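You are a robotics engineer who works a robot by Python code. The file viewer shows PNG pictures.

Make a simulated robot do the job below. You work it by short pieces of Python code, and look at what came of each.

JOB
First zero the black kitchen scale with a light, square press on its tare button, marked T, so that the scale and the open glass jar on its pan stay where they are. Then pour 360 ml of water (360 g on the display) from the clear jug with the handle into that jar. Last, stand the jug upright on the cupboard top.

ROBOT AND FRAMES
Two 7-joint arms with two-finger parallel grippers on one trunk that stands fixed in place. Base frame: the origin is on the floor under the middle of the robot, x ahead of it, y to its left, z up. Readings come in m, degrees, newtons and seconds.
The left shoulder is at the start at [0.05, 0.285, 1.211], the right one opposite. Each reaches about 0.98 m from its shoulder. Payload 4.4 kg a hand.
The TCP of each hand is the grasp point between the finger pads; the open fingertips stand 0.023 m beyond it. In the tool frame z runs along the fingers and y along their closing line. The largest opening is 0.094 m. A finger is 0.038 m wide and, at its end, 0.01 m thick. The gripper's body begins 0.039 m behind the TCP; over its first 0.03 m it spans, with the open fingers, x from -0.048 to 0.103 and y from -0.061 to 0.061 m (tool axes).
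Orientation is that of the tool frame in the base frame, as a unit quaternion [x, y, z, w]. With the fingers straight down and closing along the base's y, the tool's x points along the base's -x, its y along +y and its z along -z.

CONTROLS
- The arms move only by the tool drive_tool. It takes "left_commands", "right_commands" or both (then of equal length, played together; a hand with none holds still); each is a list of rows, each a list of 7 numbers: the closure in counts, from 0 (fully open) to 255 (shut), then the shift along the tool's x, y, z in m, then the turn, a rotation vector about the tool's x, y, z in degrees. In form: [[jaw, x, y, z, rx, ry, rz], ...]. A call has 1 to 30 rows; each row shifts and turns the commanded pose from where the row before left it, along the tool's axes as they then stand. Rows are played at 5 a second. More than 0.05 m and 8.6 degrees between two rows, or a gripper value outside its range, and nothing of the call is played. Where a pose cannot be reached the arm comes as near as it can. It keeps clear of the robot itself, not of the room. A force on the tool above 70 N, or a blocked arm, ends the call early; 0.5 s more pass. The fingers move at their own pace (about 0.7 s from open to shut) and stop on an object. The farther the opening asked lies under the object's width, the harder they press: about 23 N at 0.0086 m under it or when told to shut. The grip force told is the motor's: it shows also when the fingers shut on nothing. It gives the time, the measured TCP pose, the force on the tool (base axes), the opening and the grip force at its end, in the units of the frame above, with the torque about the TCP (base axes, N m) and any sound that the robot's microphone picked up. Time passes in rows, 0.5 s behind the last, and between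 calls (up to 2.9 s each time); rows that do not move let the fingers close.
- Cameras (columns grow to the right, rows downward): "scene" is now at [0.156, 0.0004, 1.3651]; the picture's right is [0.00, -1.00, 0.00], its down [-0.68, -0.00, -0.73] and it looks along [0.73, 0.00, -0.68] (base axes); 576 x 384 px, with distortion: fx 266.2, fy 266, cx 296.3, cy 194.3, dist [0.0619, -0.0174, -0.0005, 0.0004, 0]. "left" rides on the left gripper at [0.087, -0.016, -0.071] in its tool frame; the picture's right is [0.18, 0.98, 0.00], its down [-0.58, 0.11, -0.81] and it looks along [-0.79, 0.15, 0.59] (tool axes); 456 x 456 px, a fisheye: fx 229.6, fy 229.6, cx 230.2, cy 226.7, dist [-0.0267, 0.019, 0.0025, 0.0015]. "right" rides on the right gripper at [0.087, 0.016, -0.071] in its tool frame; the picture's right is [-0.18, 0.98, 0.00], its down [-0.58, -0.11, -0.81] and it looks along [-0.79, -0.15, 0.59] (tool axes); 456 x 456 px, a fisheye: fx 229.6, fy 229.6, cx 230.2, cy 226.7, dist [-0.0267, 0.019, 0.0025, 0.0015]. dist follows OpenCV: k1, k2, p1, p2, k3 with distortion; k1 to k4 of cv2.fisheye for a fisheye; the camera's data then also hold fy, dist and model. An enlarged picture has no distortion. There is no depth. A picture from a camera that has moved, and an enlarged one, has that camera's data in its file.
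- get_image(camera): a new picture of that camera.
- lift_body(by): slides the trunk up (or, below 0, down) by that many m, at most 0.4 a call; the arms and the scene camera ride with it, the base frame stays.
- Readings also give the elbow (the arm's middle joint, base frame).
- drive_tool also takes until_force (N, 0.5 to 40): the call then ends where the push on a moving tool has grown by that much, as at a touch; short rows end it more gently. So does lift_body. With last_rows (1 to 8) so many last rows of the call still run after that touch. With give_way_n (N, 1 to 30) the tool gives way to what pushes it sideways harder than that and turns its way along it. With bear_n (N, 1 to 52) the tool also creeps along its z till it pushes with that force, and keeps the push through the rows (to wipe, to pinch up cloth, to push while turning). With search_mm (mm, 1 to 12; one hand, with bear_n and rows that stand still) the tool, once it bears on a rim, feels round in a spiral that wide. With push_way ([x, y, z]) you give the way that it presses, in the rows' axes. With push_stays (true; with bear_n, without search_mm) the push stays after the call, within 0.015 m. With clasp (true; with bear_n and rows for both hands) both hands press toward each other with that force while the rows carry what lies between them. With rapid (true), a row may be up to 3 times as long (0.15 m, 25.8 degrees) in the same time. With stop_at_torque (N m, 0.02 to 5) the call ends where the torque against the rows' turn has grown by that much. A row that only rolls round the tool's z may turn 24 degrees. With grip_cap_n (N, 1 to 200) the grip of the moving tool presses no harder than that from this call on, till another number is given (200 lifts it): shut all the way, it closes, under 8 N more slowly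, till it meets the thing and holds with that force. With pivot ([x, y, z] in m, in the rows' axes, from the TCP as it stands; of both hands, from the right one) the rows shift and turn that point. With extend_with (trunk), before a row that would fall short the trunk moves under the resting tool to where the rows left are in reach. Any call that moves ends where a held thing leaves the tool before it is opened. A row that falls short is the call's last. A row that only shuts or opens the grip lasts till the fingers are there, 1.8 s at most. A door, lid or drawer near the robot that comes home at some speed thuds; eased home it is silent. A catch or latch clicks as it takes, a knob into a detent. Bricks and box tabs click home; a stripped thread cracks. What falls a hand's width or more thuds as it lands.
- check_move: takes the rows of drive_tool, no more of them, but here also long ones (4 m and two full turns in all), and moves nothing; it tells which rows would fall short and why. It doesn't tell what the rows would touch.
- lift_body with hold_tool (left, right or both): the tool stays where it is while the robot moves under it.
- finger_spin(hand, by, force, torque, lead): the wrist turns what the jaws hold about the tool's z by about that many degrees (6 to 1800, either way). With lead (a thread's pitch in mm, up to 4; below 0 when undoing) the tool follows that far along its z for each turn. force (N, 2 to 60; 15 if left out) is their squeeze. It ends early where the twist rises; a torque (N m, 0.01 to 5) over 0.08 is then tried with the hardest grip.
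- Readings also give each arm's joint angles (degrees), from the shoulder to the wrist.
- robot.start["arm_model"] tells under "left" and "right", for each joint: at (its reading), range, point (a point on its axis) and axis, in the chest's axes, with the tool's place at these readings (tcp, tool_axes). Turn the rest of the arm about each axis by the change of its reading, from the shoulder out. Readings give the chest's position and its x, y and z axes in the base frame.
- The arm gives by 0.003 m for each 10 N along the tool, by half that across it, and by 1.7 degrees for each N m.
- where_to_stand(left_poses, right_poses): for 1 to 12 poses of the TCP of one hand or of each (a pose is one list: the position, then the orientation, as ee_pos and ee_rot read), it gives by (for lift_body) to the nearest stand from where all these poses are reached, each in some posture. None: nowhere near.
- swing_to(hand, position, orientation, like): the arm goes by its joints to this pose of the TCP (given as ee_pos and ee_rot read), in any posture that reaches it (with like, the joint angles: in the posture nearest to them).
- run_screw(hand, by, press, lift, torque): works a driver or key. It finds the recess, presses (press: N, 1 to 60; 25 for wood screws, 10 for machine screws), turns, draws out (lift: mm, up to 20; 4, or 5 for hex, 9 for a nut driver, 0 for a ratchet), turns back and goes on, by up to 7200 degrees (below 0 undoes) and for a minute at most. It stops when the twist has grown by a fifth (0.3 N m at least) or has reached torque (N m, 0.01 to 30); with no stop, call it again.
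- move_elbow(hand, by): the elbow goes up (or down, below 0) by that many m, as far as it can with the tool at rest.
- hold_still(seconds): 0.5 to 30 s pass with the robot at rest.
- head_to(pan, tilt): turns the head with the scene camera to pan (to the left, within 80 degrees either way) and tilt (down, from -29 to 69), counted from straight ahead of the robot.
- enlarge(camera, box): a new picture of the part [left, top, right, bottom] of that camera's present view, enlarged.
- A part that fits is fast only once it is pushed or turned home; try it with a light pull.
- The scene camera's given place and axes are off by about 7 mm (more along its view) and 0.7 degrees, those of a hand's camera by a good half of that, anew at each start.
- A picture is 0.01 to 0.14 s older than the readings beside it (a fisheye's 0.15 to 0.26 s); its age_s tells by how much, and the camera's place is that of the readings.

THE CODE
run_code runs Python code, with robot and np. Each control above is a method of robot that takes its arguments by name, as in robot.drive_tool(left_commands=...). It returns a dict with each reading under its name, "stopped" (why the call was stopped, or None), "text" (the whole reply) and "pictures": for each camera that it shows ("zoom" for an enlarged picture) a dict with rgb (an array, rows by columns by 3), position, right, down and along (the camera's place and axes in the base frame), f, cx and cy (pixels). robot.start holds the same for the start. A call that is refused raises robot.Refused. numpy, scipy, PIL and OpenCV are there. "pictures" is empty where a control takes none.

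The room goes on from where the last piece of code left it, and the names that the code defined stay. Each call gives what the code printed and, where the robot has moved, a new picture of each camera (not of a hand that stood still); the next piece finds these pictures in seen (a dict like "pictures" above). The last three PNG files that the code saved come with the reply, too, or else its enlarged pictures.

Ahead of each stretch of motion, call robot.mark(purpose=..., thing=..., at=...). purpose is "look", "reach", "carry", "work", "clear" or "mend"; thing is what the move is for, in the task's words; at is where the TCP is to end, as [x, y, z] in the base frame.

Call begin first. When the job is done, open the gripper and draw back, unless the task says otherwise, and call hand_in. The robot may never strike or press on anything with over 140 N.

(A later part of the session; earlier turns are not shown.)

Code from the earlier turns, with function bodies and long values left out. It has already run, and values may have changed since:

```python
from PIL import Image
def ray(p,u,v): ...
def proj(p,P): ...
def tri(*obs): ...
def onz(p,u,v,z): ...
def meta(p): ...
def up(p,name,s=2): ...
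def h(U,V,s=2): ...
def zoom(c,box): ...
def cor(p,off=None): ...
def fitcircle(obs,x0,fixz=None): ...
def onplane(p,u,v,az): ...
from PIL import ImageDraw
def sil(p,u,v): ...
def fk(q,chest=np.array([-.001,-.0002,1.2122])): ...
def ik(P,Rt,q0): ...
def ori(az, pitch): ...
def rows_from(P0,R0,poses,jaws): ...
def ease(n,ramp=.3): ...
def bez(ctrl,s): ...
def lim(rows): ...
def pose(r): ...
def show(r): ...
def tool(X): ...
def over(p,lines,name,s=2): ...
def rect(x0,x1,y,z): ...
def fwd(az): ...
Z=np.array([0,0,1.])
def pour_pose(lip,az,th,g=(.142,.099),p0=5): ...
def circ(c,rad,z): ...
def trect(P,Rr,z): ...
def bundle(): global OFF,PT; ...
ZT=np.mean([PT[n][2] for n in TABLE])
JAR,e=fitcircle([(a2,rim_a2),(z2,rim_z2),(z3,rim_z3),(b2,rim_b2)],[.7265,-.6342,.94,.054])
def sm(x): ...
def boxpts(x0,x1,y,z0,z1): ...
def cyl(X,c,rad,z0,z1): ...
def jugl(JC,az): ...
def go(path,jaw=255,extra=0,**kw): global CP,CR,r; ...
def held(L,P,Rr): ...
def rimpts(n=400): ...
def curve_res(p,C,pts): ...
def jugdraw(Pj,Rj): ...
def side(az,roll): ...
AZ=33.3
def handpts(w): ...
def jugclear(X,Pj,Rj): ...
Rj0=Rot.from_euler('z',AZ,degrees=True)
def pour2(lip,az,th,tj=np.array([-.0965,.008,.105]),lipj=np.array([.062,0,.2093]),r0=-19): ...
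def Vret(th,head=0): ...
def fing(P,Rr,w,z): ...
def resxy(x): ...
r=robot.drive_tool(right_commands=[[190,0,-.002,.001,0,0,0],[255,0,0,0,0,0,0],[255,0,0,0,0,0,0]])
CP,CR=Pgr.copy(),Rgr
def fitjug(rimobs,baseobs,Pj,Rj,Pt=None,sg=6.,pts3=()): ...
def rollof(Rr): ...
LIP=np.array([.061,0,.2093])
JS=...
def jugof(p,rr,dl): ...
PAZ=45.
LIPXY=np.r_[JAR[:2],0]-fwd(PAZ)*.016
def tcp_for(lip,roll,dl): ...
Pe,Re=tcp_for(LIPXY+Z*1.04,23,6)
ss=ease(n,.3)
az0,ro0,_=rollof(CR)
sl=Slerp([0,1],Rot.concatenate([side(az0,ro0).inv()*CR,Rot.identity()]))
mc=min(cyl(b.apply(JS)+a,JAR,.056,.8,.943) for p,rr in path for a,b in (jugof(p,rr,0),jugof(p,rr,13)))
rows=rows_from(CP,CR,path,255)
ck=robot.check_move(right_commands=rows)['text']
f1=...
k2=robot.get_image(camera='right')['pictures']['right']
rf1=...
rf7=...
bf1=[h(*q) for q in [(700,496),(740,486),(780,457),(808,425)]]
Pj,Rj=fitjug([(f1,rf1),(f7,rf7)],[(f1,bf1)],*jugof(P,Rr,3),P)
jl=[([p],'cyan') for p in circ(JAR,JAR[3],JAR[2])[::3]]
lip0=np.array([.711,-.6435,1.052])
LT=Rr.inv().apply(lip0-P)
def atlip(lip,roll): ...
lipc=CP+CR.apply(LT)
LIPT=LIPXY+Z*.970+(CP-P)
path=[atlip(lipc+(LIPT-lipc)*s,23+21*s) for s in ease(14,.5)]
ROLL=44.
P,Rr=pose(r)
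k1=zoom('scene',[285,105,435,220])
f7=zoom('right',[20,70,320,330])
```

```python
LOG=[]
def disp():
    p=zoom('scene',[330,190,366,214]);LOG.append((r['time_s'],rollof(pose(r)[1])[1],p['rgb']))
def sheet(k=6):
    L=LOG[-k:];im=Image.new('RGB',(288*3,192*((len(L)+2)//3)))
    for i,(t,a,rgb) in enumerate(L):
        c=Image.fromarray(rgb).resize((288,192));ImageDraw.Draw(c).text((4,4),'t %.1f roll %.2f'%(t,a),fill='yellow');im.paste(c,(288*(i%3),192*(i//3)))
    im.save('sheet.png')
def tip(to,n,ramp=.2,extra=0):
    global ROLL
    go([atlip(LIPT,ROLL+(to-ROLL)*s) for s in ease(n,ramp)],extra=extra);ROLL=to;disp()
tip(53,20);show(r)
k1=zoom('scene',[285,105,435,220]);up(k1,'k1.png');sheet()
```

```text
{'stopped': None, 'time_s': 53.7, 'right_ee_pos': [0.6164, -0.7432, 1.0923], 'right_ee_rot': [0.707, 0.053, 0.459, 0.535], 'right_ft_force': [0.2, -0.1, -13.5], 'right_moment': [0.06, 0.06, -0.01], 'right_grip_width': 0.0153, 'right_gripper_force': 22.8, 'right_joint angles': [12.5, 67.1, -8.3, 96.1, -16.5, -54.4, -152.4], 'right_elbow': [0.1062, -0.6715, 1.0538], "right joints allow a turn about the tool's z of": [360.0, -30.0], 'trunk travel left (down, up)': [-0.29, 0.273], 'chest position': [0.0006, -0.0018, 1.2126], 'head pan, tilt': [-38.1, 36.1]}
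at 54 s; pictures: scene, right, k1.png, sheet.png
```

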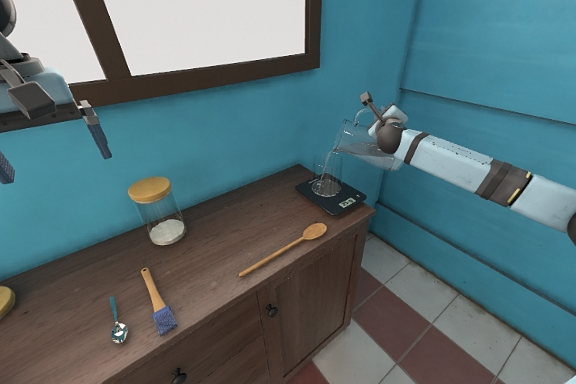

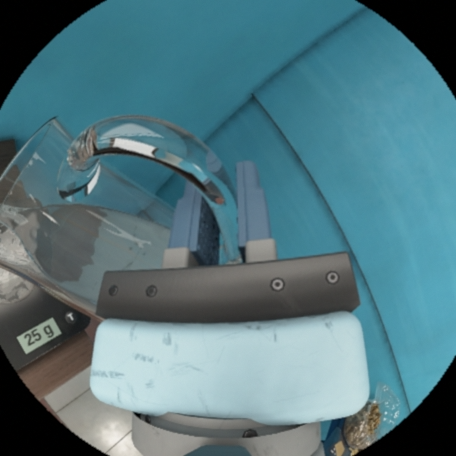

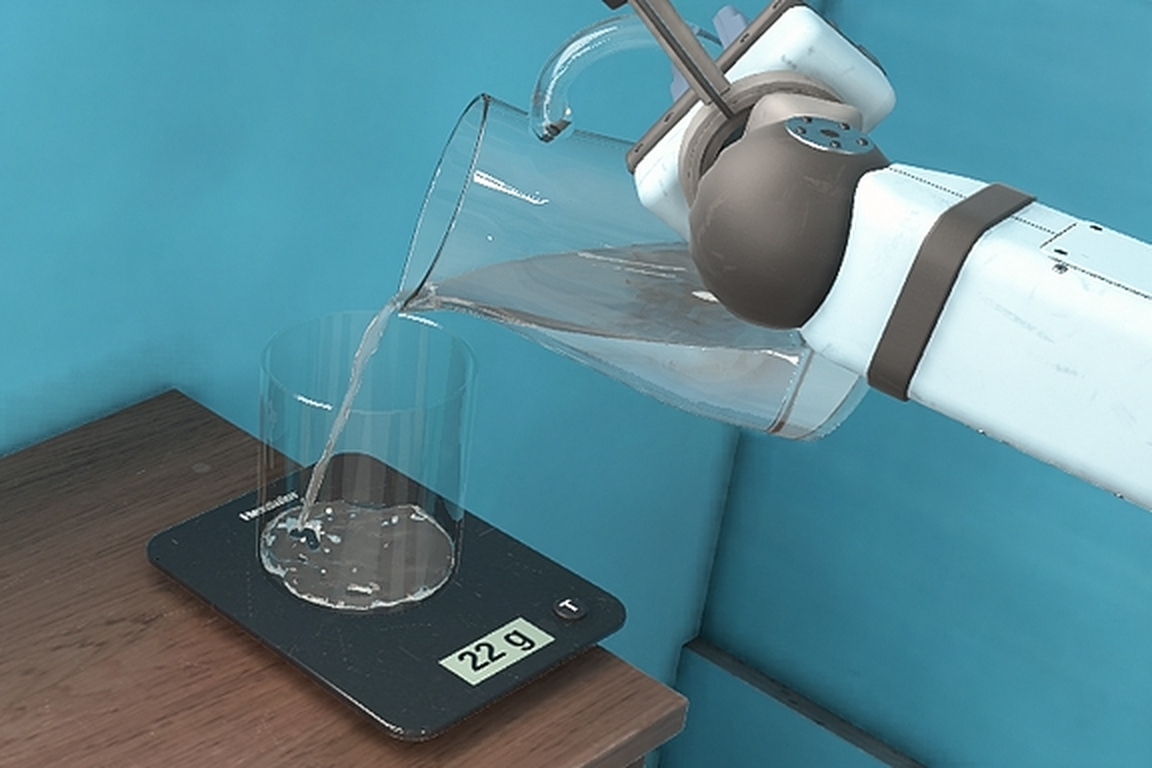

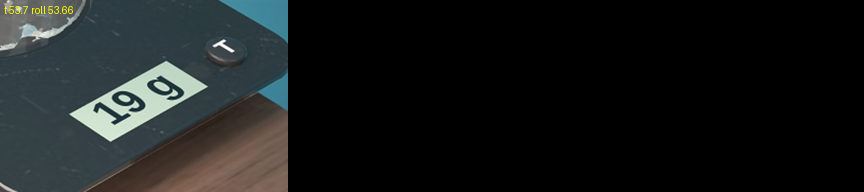

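```python
disp()
tip(56,14);show(r)
k1=zoom('scene',[285,105,435,220]);up(k1,'k1.png');sheet()
```

```text
{'stopped': None, 'time_s': 59.7, 'right_ee_pos': [0.6201, -0.739, 1.1003], 'right_ee_rot': [0.706, 0.067, 0.448, 0.545], 'right_ft_force': [-0.5, 0.7, -13.2], 'right_moment': [0.11, 0.02, 0.02], 'right_grip_width': 0.0153, 'right_gripper_force': 22.3, 'right_joint angles': [14.4, 67.6, -10.0, 96.2, -15.7, -55.2, -155.2], 'right_elbow': [0.1085, -0.6699, 1.0579], "right joints allow a turn about the tool's z of": [360.0, -30.0], 'trunk travel left (down, up)': [-0.29, 0.273], 'chest position': [0.0006, -0.0018, 1.2126], 'head pan, tilt': [-38.1, 36.1]}
at 60 s; pictures: scene, right, k1.png, sheet.png
```

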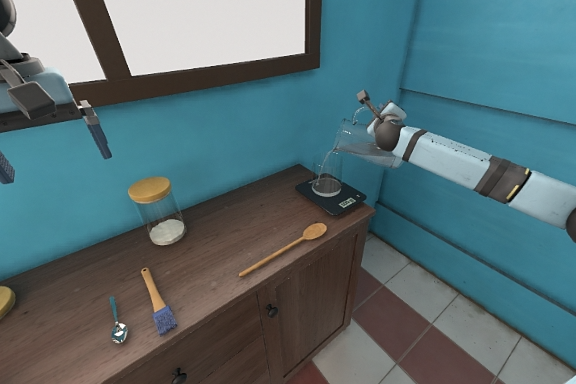

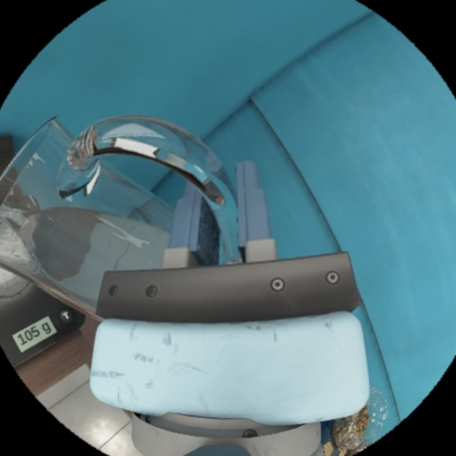

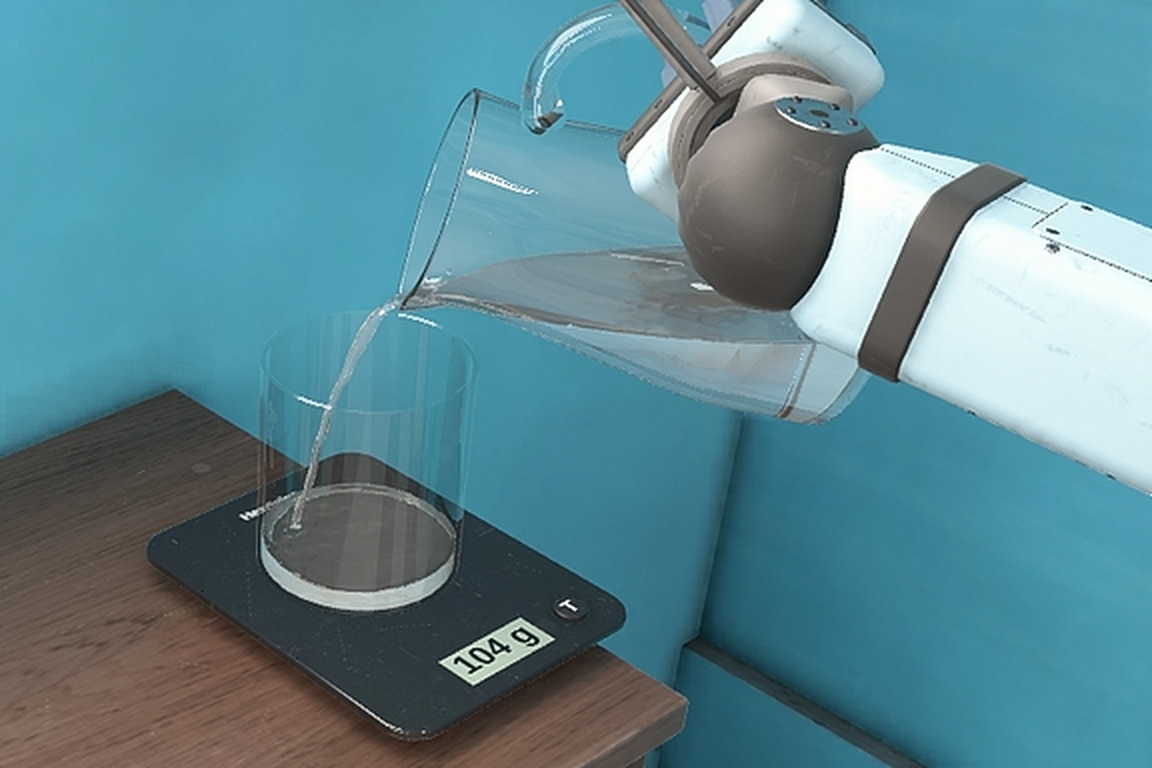

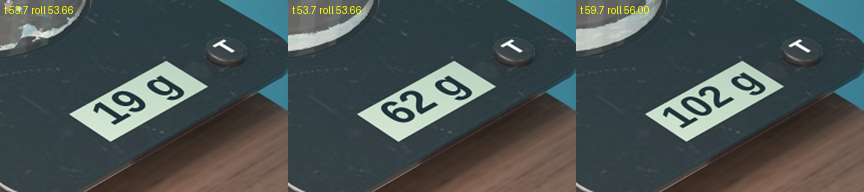

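```python
disp()
tip(60,22);show(r)
k1=zoom('scene',[285,105,435,220]);up(k1,'k1.png');sheet()
```

```text
{'stopped': None, 'time_s': 68.4, 'right_ee_pos': [0.6275, -0.7318, 1.1082], 'right_ee_rot': [0.704, 0.092, 0.427, 0.56], 'right_ft_force': [-0.1, 0.2, -11.4], 'right_moment': [0.11, -0.06, 0.01], 'right_grip_width': 0.0152, 'right_gripper_force': 22.7, 'right_joint angles': [19.6, 69.6, -16.5, 96.1, -14.3, -57.0, -157.6], 'right_elbow': [0.1191, -0.6794, 1.0743], "right joints allow a turn about the tool's z of": [360.0, -20.0], 'trunk travel left (down, up)': [-0.29, 0.273], 'chest position': [0.0004, -0.0017, 1.2127], 'head pan, tilt': [-38.1, 36.1]}
at 69 s; pictures: scene, right, k1.png, sheet.png
```

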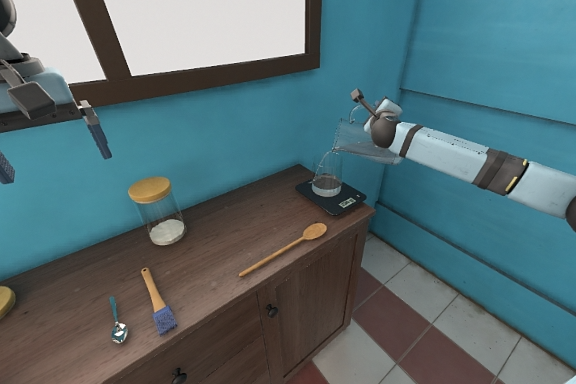

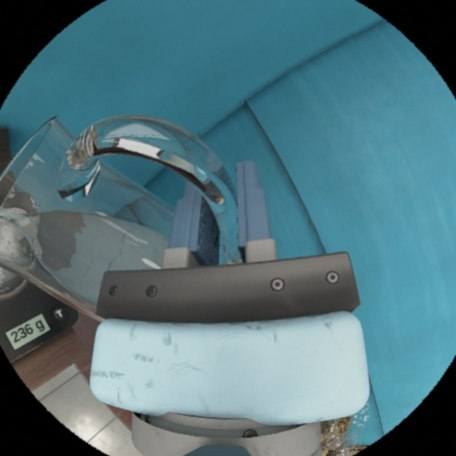

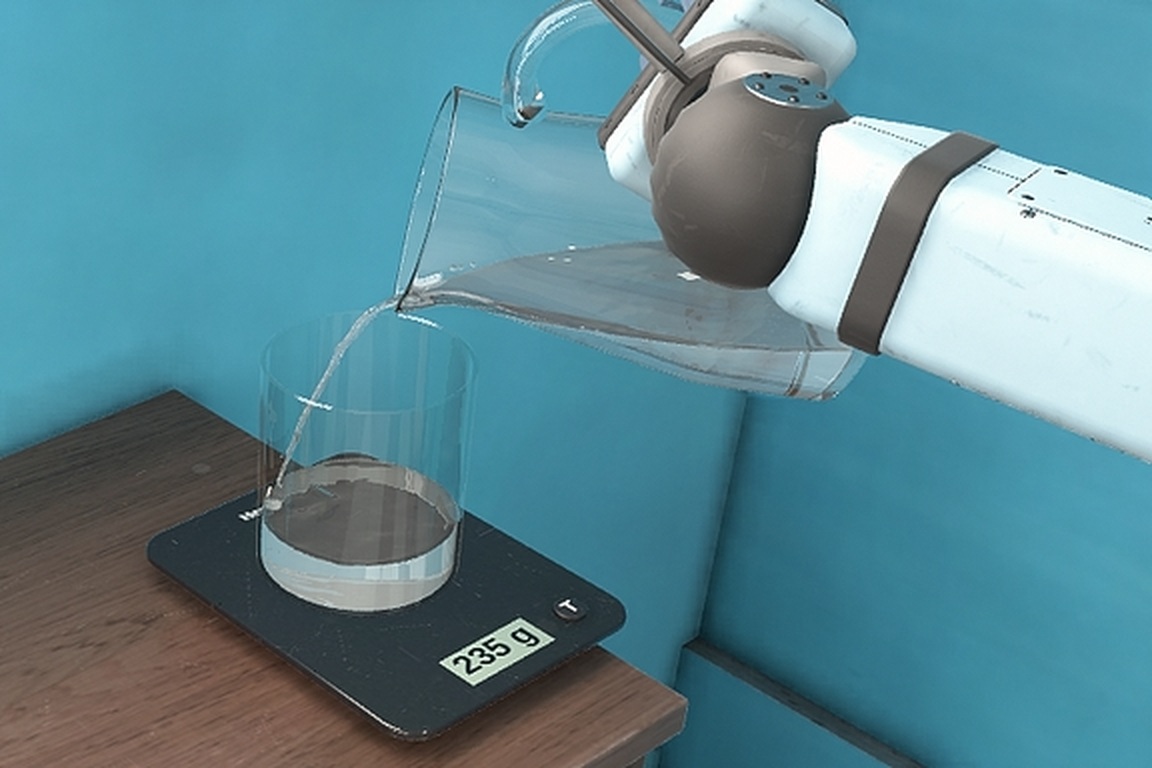

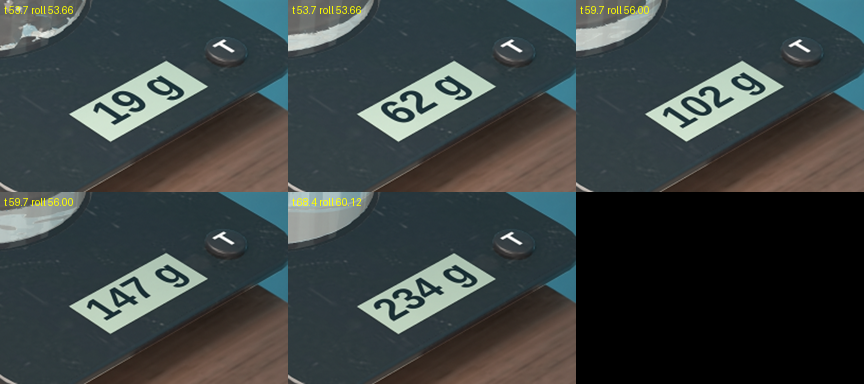

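```python
for i in range(3):
    r=robot.hold_still(seconds=.7);disp()
sheet(3);print([l[0] for l in LOG[-3:]])
print({k:v for k,v in robot.get_image(camera='scene').items() if k!='pictures'})
```

```text
[72.2, 73.0, 73.8]
{'stopped': None, 'text': 'taken', 'taken': ''}
at 74 s; pictures: scene, sheet.png
```

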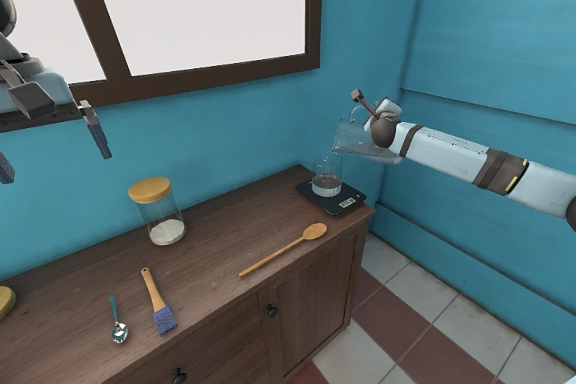

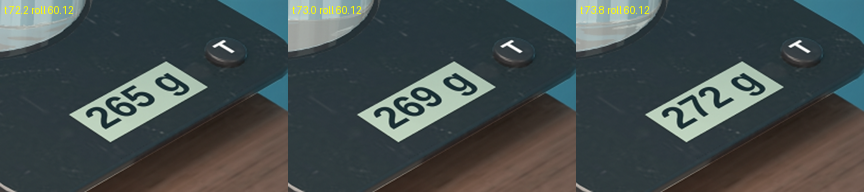

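```python
disp()
tip(62.6,10)
r=robot.hold_still(seconds=.7);disp();show(r)
sheet(3)
```

```text
{'stopped': None, 'time_s': 80.3, 'right_ee_pos': [0.6332, -0.7281, 1.1146], 'right_ee_rot': [0.7, 0.112, 0.415, 0.57], 'right_ft_force': [0.2, 0.1, -10.7], 'right_mean force': [-0.02, -0.21, -11.13], 'right_moment': [0.14, -0.06, -0.03], 'right_grip_width': 0.0152, 'right_gripper_force': 22.9, 'right_joint angles': [23.5, 71.2, -21.4, 95.9, -13.7, -57.5, -158.9], 'right_elbow': [0.1249, -0.6798, 1.0873], 'trunk travel left (down, up)': [-0.29, 0.273], 'chest position': [0.0012, -0.0022, 1.2104], 'head pan, tilt': [-38.1, 36.1]}
at 80 s; pictures: scene, right, sheet.png
```

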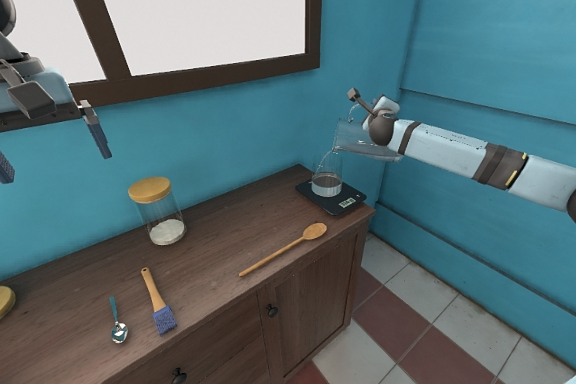

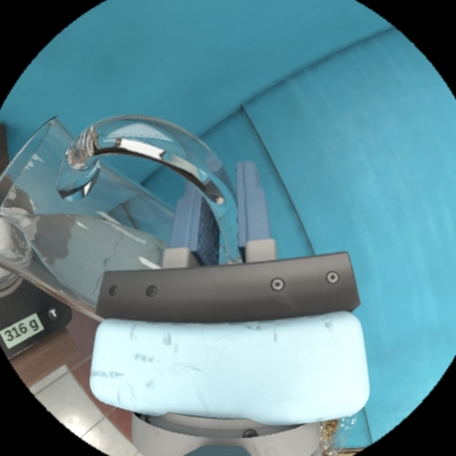

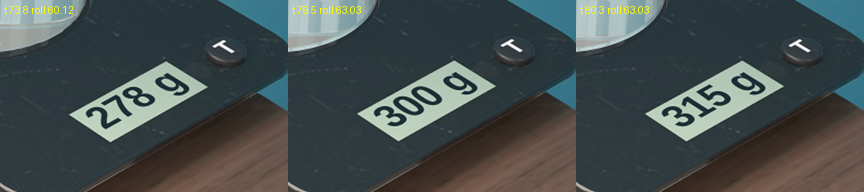

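```python
disp();sheet(3)
```

```text
at 83 s; pictures: sheet.png
```

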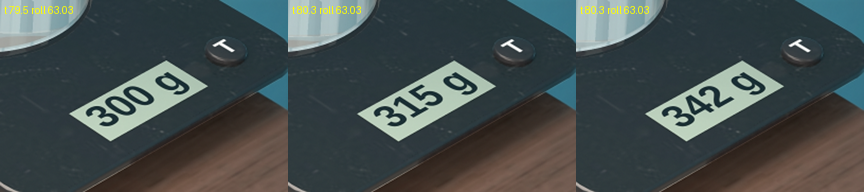

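```python
disp();sheet(3)
k1=zoom('scene',[285,105,435,220]);up(k1,'k1.png')
```

```text
at 87 s; pictures: sheet.png, k1.png
```

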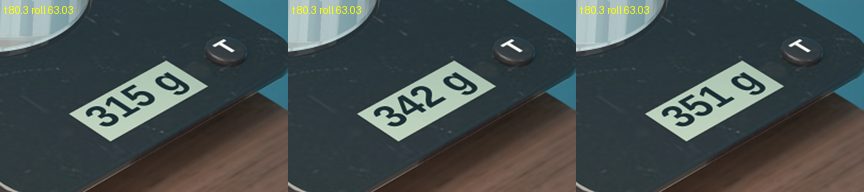

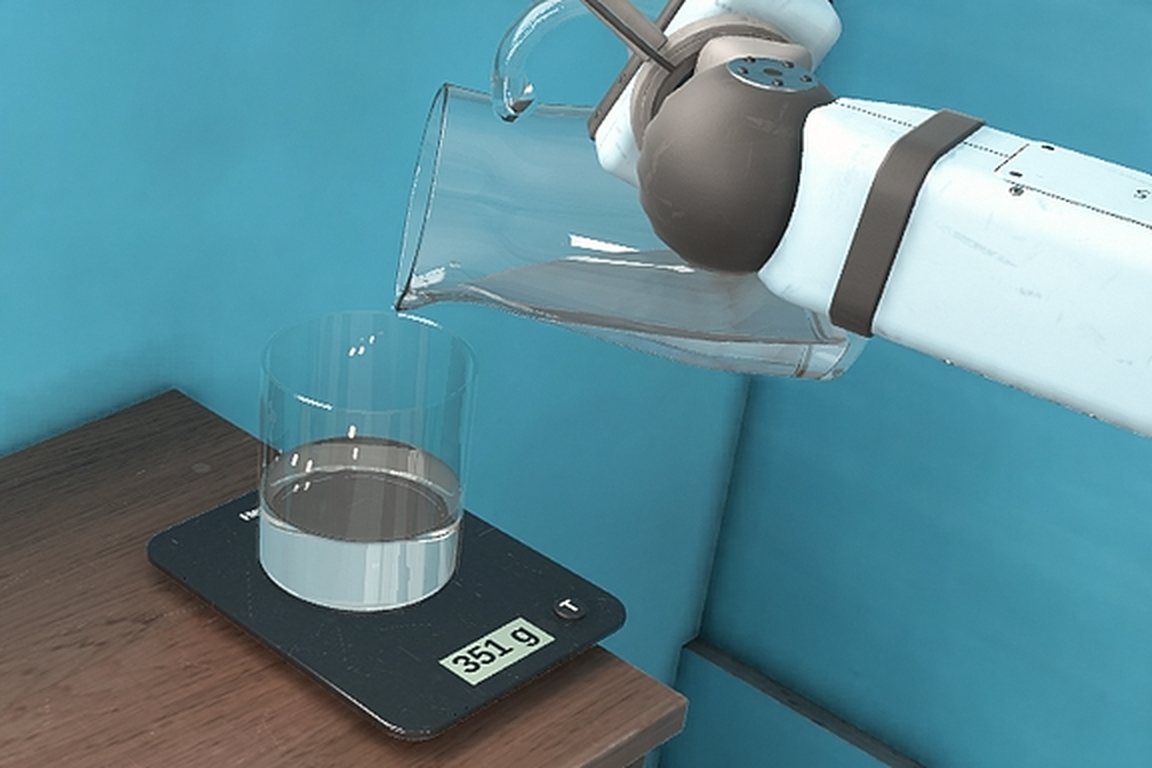

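```python
disp();sheet(3)
```

```text
at 90 s; pictures: sheet.png
```

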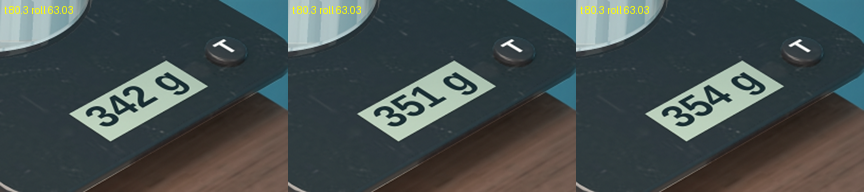

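```python
disp()
ROLL+=.22;go([(CP,side(PAZ,ROLL-.11)),(CP,side(PAZ,ROLL))]);disp();show(r)
r=robot.hold_still(seconds=.5);disp()
sheet(3)
```

```text
{'stopped': None, 'time_s': 93.4, 'right_ee_pos': [0.6325, -0.7287, 1.1129], 'right_ee_rot': [0.699, 0.111, 0.416, 0.572], 'right_ft_force': [-0.5, -0.6, -10.2], 'right_moment': [0.15, -0.06, 0.01], 'right_grip_width': 0.0152, 'right_gripper_force': 23.3, 'right_joint angles': [23.3, 71.3, -21.3, 96.0, -13.7, -57.5, -158.7], 'right_elbow': [0.1245, -0.6825, 1.0887], "right joints allow a turn about the tool's z of": [360.0, -20.0], 'trunk travel left (down, up)': [-0.29, 0.273], 'chest position': [0.0012, -0.0022, 1.2104], 'head pan, tilt': [-38.1, 36.1]}
at 94 s; pictures: scene, sheet.png
```

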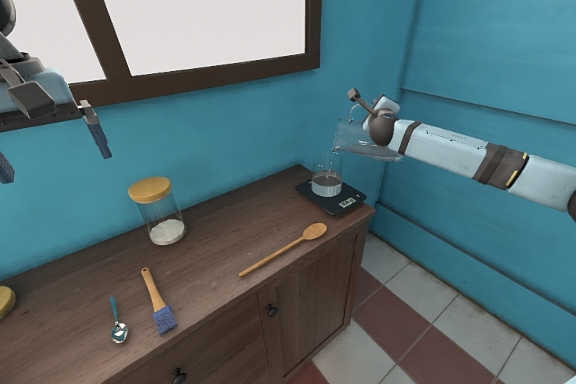

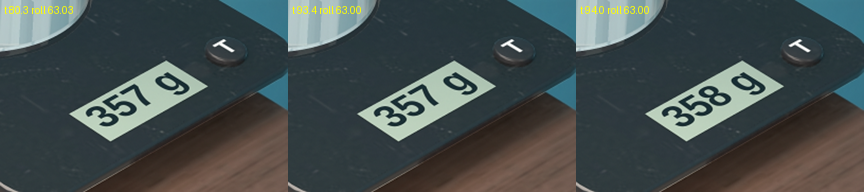

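```python
disp()
lipc=CP+CR.apply(LT)
path=[atlip(lipc+Z*.02*s*s,ROLL+(43-ROLL)*s) for s in ease(10,.4)];ROLL=43.
robot.mark(purpose='work',thing='pour water from the jug into the jar',at=path[-1][0].tolist())
go(path);disp();show(r)
k1=zoom('scene',[285,105,435,220]);up(k1,'k1.png');sheet(3)
```

```text
{'stopped': None, 'time_s': 99.5, 'right_ee_pos': [0.6029, -0.7596, 1.0864], 'right_ee_rot': [0.709, -0.009, 0.504, 0.494], 'right_ft_force': [-0.5, 0.4, -10.9], 'right_moment': [-0.09, 0.11, 0.0], 'right_grip_width': 0.0152, 'right_gripper_force': 22.6, 'right_joint angles': [9.7, 74.0, -12.2, 96.0, -16.0, -54.3, -133.3], 'right_elbow': [0.0884, -0.687, 1.0946], "right joints allow a turn about the tool's z of": [360.0, -50.0], 'trunk travel left (down, up)': [-0.29, 0.273], 'chest position': [0.0013, -0.0023, 1.2104], 'head pan, tilt': [-38.1, 36.1]}
at 100 s; pictures: scene, right, k1.png, sheet.png
```

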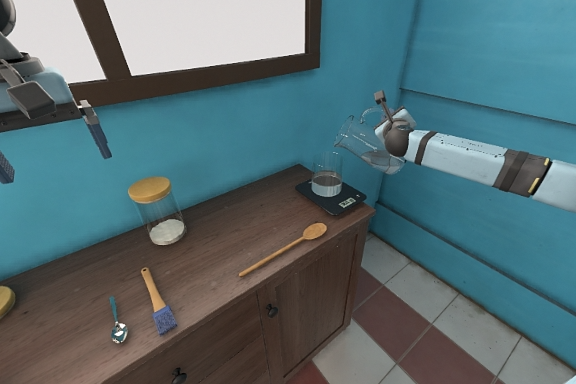

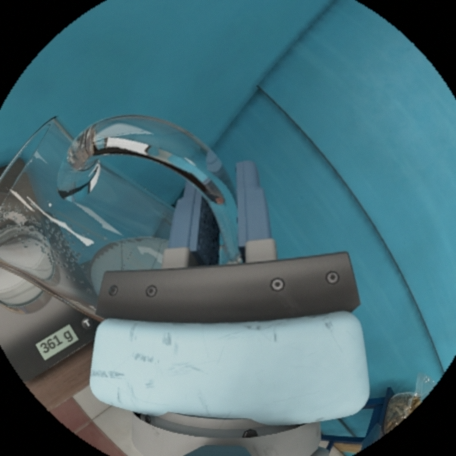

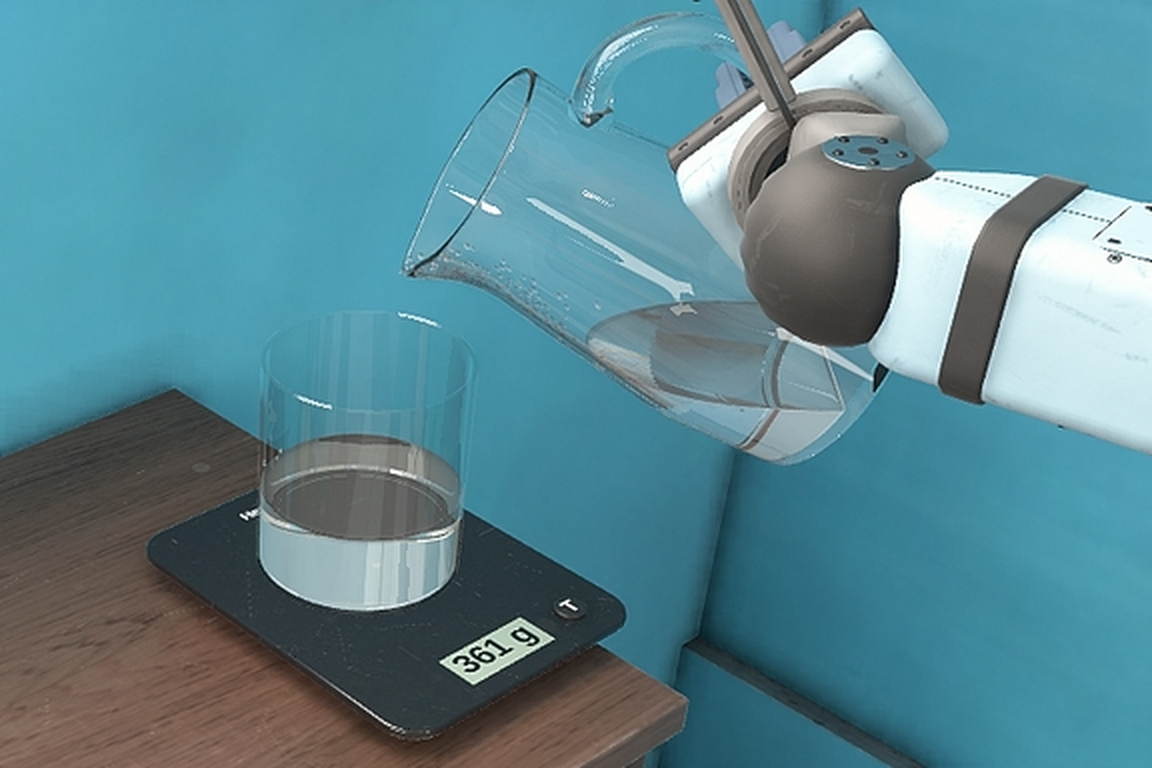

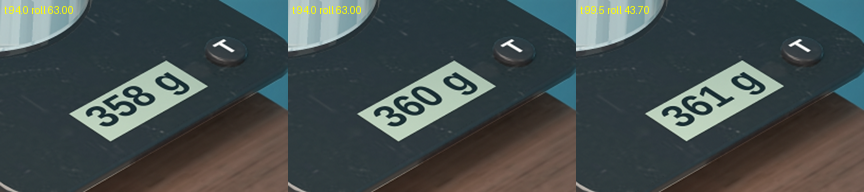

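```python
TJ=np.array([-.096,.005,.111])
JD=np.array([.85,-.303,ZT]);Pd=JD+Rj0.apply(TJ);Pa=Pd+Z*.028
n=28;ss=ease(n,.3)
path=[(bez([CP,[.55,-.72,1.19],[.66,-.37,1.16],Pa+[-.005,0,.09],Pa],s),side(PAZ+(AZ-PAZ)*s,43+(-24-43)*(1-(1-min(s,1))**1.3))) for s in ss]
cs=[min(cyl(b.apply(JS)+a,JAR,.056,.8,.943) for a,b in (jugof(p,rr,0),jugof(p,rr,8))) for p,rr in path]
rows=rows_from(CP,CR,path,255);ck=robot.check_move(right_commands=rows)['text'];print(np.round(cs,3),lim(rows),ck)
q=np.array(r['right_joint angles'])
for p,rr in path: q,e=ik(p,rr,q)
print(q.round(),fk(q)[2][3])
if min(cs[4:])>.03 and min(cs)>.015 and 'every row' in ck:
    robot.mark(purpose='carry',thing='clear jug with the handle',at=Pd.tolist())
    go(path);show(r);P,Rr=pose(r);print(P-CP,rollof(Rr))
    f1=zoom('scene',[170,125,320,235]);over(f1,jugdraw(*jugof(P,Rr,5)),'d1.png')
    f7=zoom('right',[20,70,320,330]);over(f7,jugdraw(*jugof(P,Rr,5)),'f7.png')
    f6=zoom('left',[25,100,140,215]);over(f6,jugdraw(*jugof(P,Rr,5)),'f6.png')
```

```text
[0.03  0.038 0.045 0.051 0.051 0.049 0.042 0.034 0.026 0.029 0.032 0.043
 0.059 0.078 0.099 0.122 0.144 0.166 0.185 0.201 0.214 0.223 0.23  0.234
 0.236 0.237 0.237 0.237] (28, np.float64(0.0331), np.float64(3.7)) every row is in reach
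[ 38.  14. -33.  72. -58. -82. -74.] [ 0.3143 -0.3784  0.8996]
at 100 s; pictures: scene
```

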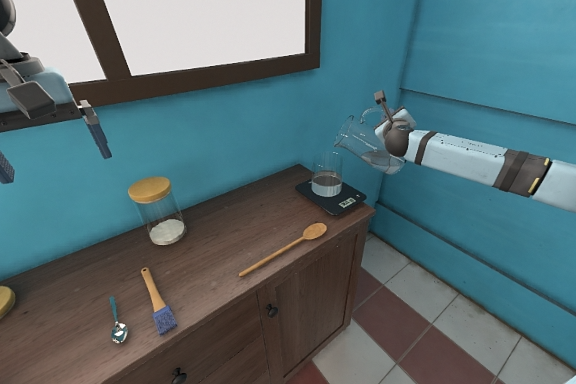

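```python
path=[(bez([CP,[.54,-.72,1.21],[.65,-.37,1.175],Pa+[-.005,0,.09],Pa],s),side(PAZ+(AZ-PAZ)*s,43+(-24-43)*(1-(1-min(s,1))**1.3))) for s in ss]
cs=[min(cyl(b.apply(JS)+a,JAR,.056,.8,.943) for a,b in (jugof(p,rr,0),jugof(p,rr,8))) for p,rr in path]
rows=rows_from(CP,CR,path,255);ck=robot.check_move(right_commands=rows)['text'];print(np.round(cs,3),lim(rows),ck)
if min(cs[4:])>.03 and min(cs)>.015 and 'every row' in ck:
    robot.mark(purpose='carry',thing='clear jug with the handle',at=Pd.tolist())
    go(path);show(r);P,Rr=pose(r);print(P-CP,rollof(Rr))
    f1=zoom('scene',[170,125,320,235]);over(f1,jugdraw(*jugof(P,Rr,5)),'d1.png')
    f7=zoom('right',[20,70,320,330]);over(f7,jugdraw(*jugof(P,Rr,5)),'f7.png')
    f6=zoom('left',[25,100,140,215]);over(f6,jugdraw(*jugof(P,Rr,5)),'f6.png')
```

```text
[0.031 0.039 0.048 0.055 0.058 0.057 0.053 0.046 0.04  0.042 0.045 0.054
 0.067 0.084 0.103 0.123 0.144 0.165 0.184 0.201 0.214 0.223 0.23  0.234
 0.236 0.237 0.237 0.237] (28, np.float64(0.0332), np.float64(3.7)) every row is in reach
{'stopped': None, 'time_s': 105.4, 'right_ee_pos': [0.7669, -0.35, 0.9388], 'right_ee_rot': [0.541, -0.456, 0.677, 0.204], 'right_ft_force': [-0.2, 0.9, -10.6], 'right_moment': [-0.54, 0.81, -0.02], 'right_grip_width': 0.0172, 'right_gripper_force': 23.0, 'right_joint angles': [38.2, 14.4, -33.9, 71.8, -58.2, -83.0, -75.0], 'right_elbow': [0.3162, -0.378, 0.9027], "right joints allow a turn about the tool's z of": [250.0, -150.0], 'trunk travel left (down, up)': [-0.29, 0.273], 'chest position': [0.0009, -0.0002, 1.2116], 'head pan, tilt': [-38.1, 36.1]}
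[-0.0001  0.0015 -0.0018] (np.float64(33.10391370255194), np.float64(-23.35789465972907), np.float64(-0.03848114032654261))
at 105 s; pictures: scene, right, d1.png, f7.png, f6.png
```

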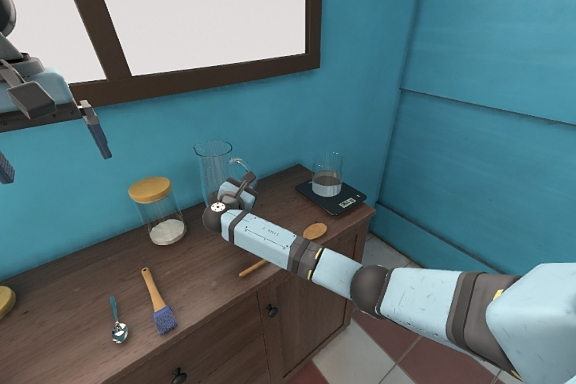

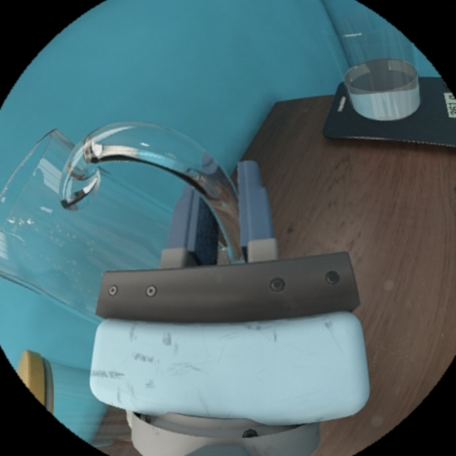

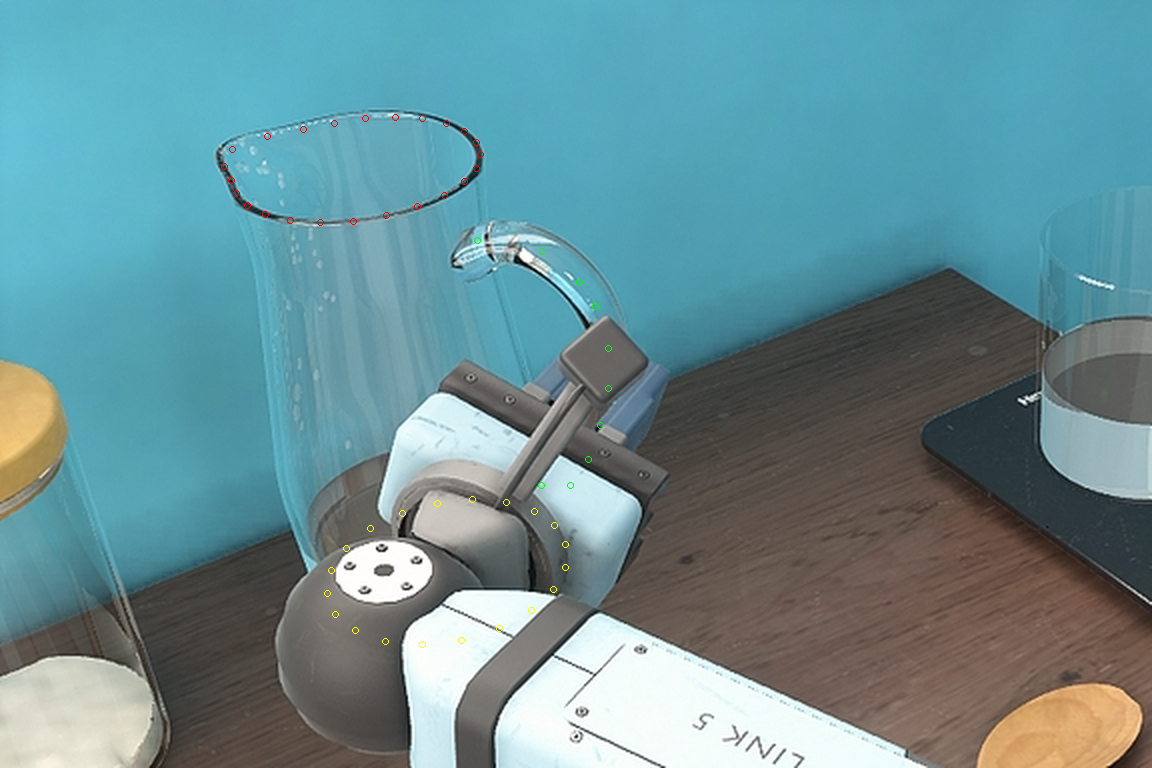

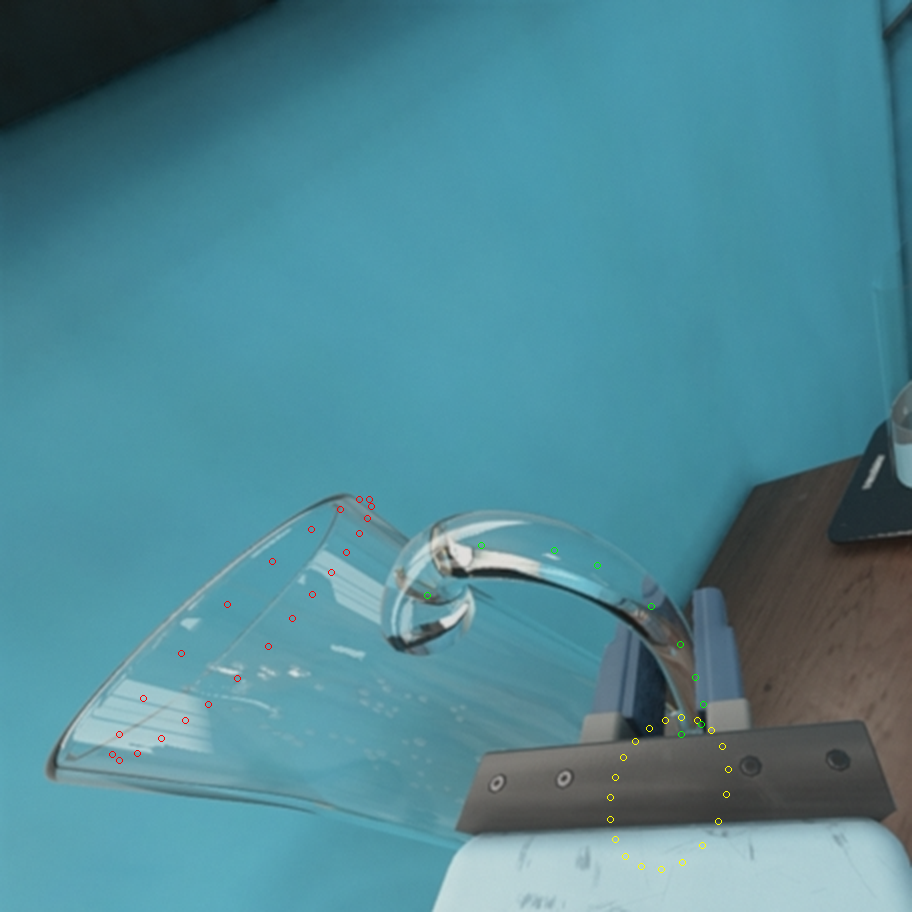

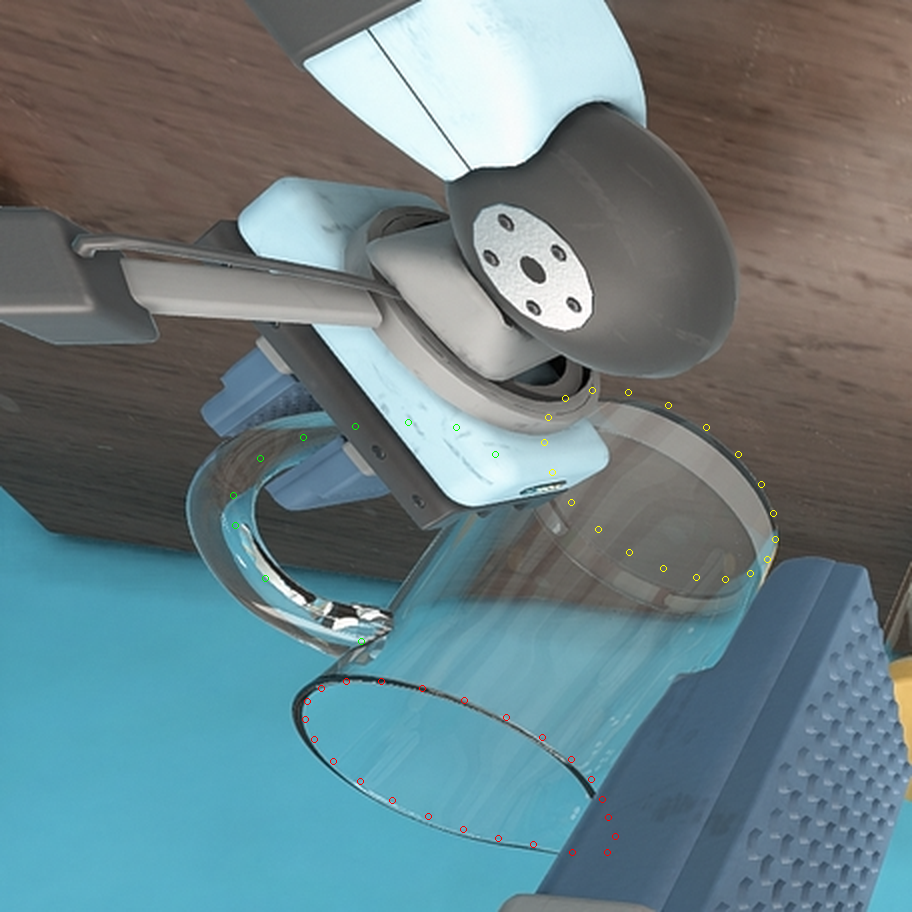

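```python
dz=np.cumsum([.003,.005,.005,.004,.003,.002]+[.0012]*11)
path=[(CP-Z*d,CR) for d in dz]
robot.mark(purpose='carry',thing='clear jug with the handle',at=Pd.tolist())
go(path,until_force=7);print(r['text'][-700:]);P,Rr=pose(r);print(P,rollof(Rr))
f6=zoom('left',[25,100,140,215]);up(f6,'f6.png')
```

```text
STOPPED stopped in row 16 (right hand): the force on the tool changed by as much as was asked; the commanded pose now lies on the row's line, as far along as the tool got
0.9108]
right_ee_rot: [0.54, -0.457, 0.677, 0.202]
right_ft_force: [-1.3, -1.5, -6.1]
right_moment: [-0.42, 0.73, -0.03]
right_grip_width: 0.0172
right_gripper_force: 22.9
right_joint angles: [37.3, 13.9, -34.3, 68.6, -59.2, -82.0, -71.3]
right_elbow: [0.3122, -0.3735, 0.8928]
right joints allow a turn about the tool's z of: [250.0, -150.0]
trunk travel left (down, up): [-0.291, 0.273]
chest position: [0.001, -0.0005, 1.2117]
chest axes: [[1.0, 0.0, -0.0007], [0.0, 1.0, 0.0004], [0.0007, -0.0004, 1.0]]
head pan, tilt: [-38.1, 36.1]
stopped in row 16 (right hand): the force on the tool changed by as much as was asked; the commanded pose now lies on the row's line, as far along as the tool got
[ 0.768  -0.3503  0.9108] (np.float64(33.145087898698826), np.float64(-23.627334791283925), np.float64(-0.0754327985312419))
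at 109 s; pictures: scene, right, f6.png
```

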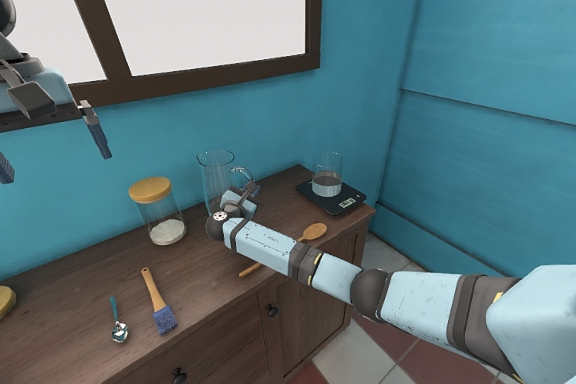

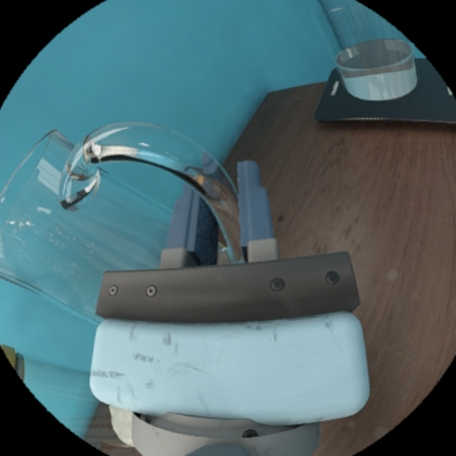

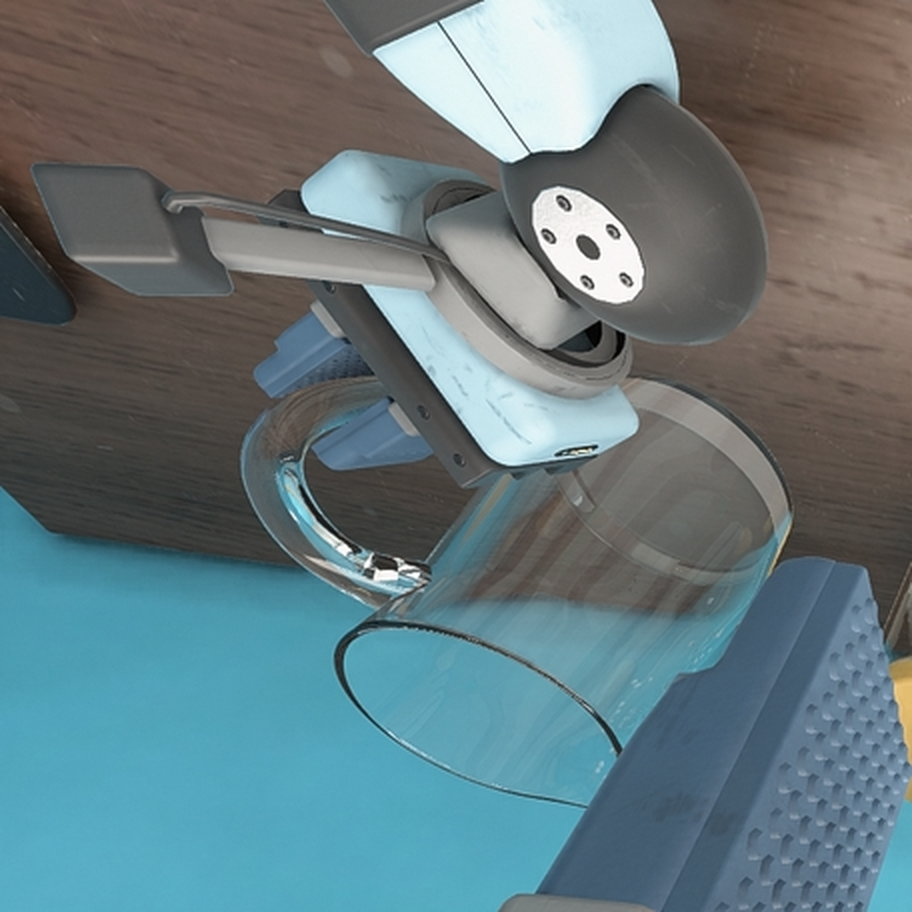

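```python
robot.mark(purpose='clear',thing='clear jug with the handle',at=[.63,-.32,1.03])
az1,ro1,_=rollof(CR);Pq=CP.copy()
path=[(Pq-Z*.0008,side(az1,ro1+.7))]+[(Pq-Z*.0012,side(az1,ro1+1.4))]*4
go(path,jaw=[255,225,205,185,165]);show(r)
f6=zoom('left',[25,100,140,215]);up(f6,'f6.png')
```

```text
{'stopped': None, 'time_s': 111.7, 'right_ee_pos': [0.768, -0.3504, 0.9085], 'right_ee_rot': [0.546, -0.45, 0.674, 0.211], 'right_ft_force': [-0.2, 0.4, -0.3], 'right_mean force': [0.61, 0.19, 0.01], 'right_moment': [0.01, 0.0, -0.01], 'right_grip_width': 0.0333, 'right_gripper_force': 0.0, 'right_joint angles': [37.5, 13.9, -34.5, 68.0, -59.1, -81.9, -72.3], 'right_elbow': [0.3137, -0.3746, 0.8942], "right joints allow a turn about the tool's z of": [250.0, -150.0], 'trunk travel left (down, up)': [-0.291, 0.273], 'chest position': [0.0005, -0.0002, 1.2117], 'head pan, tilt': [-38.1, 36.1]}
at 112 s; pictures: scene, right, f6.png
```

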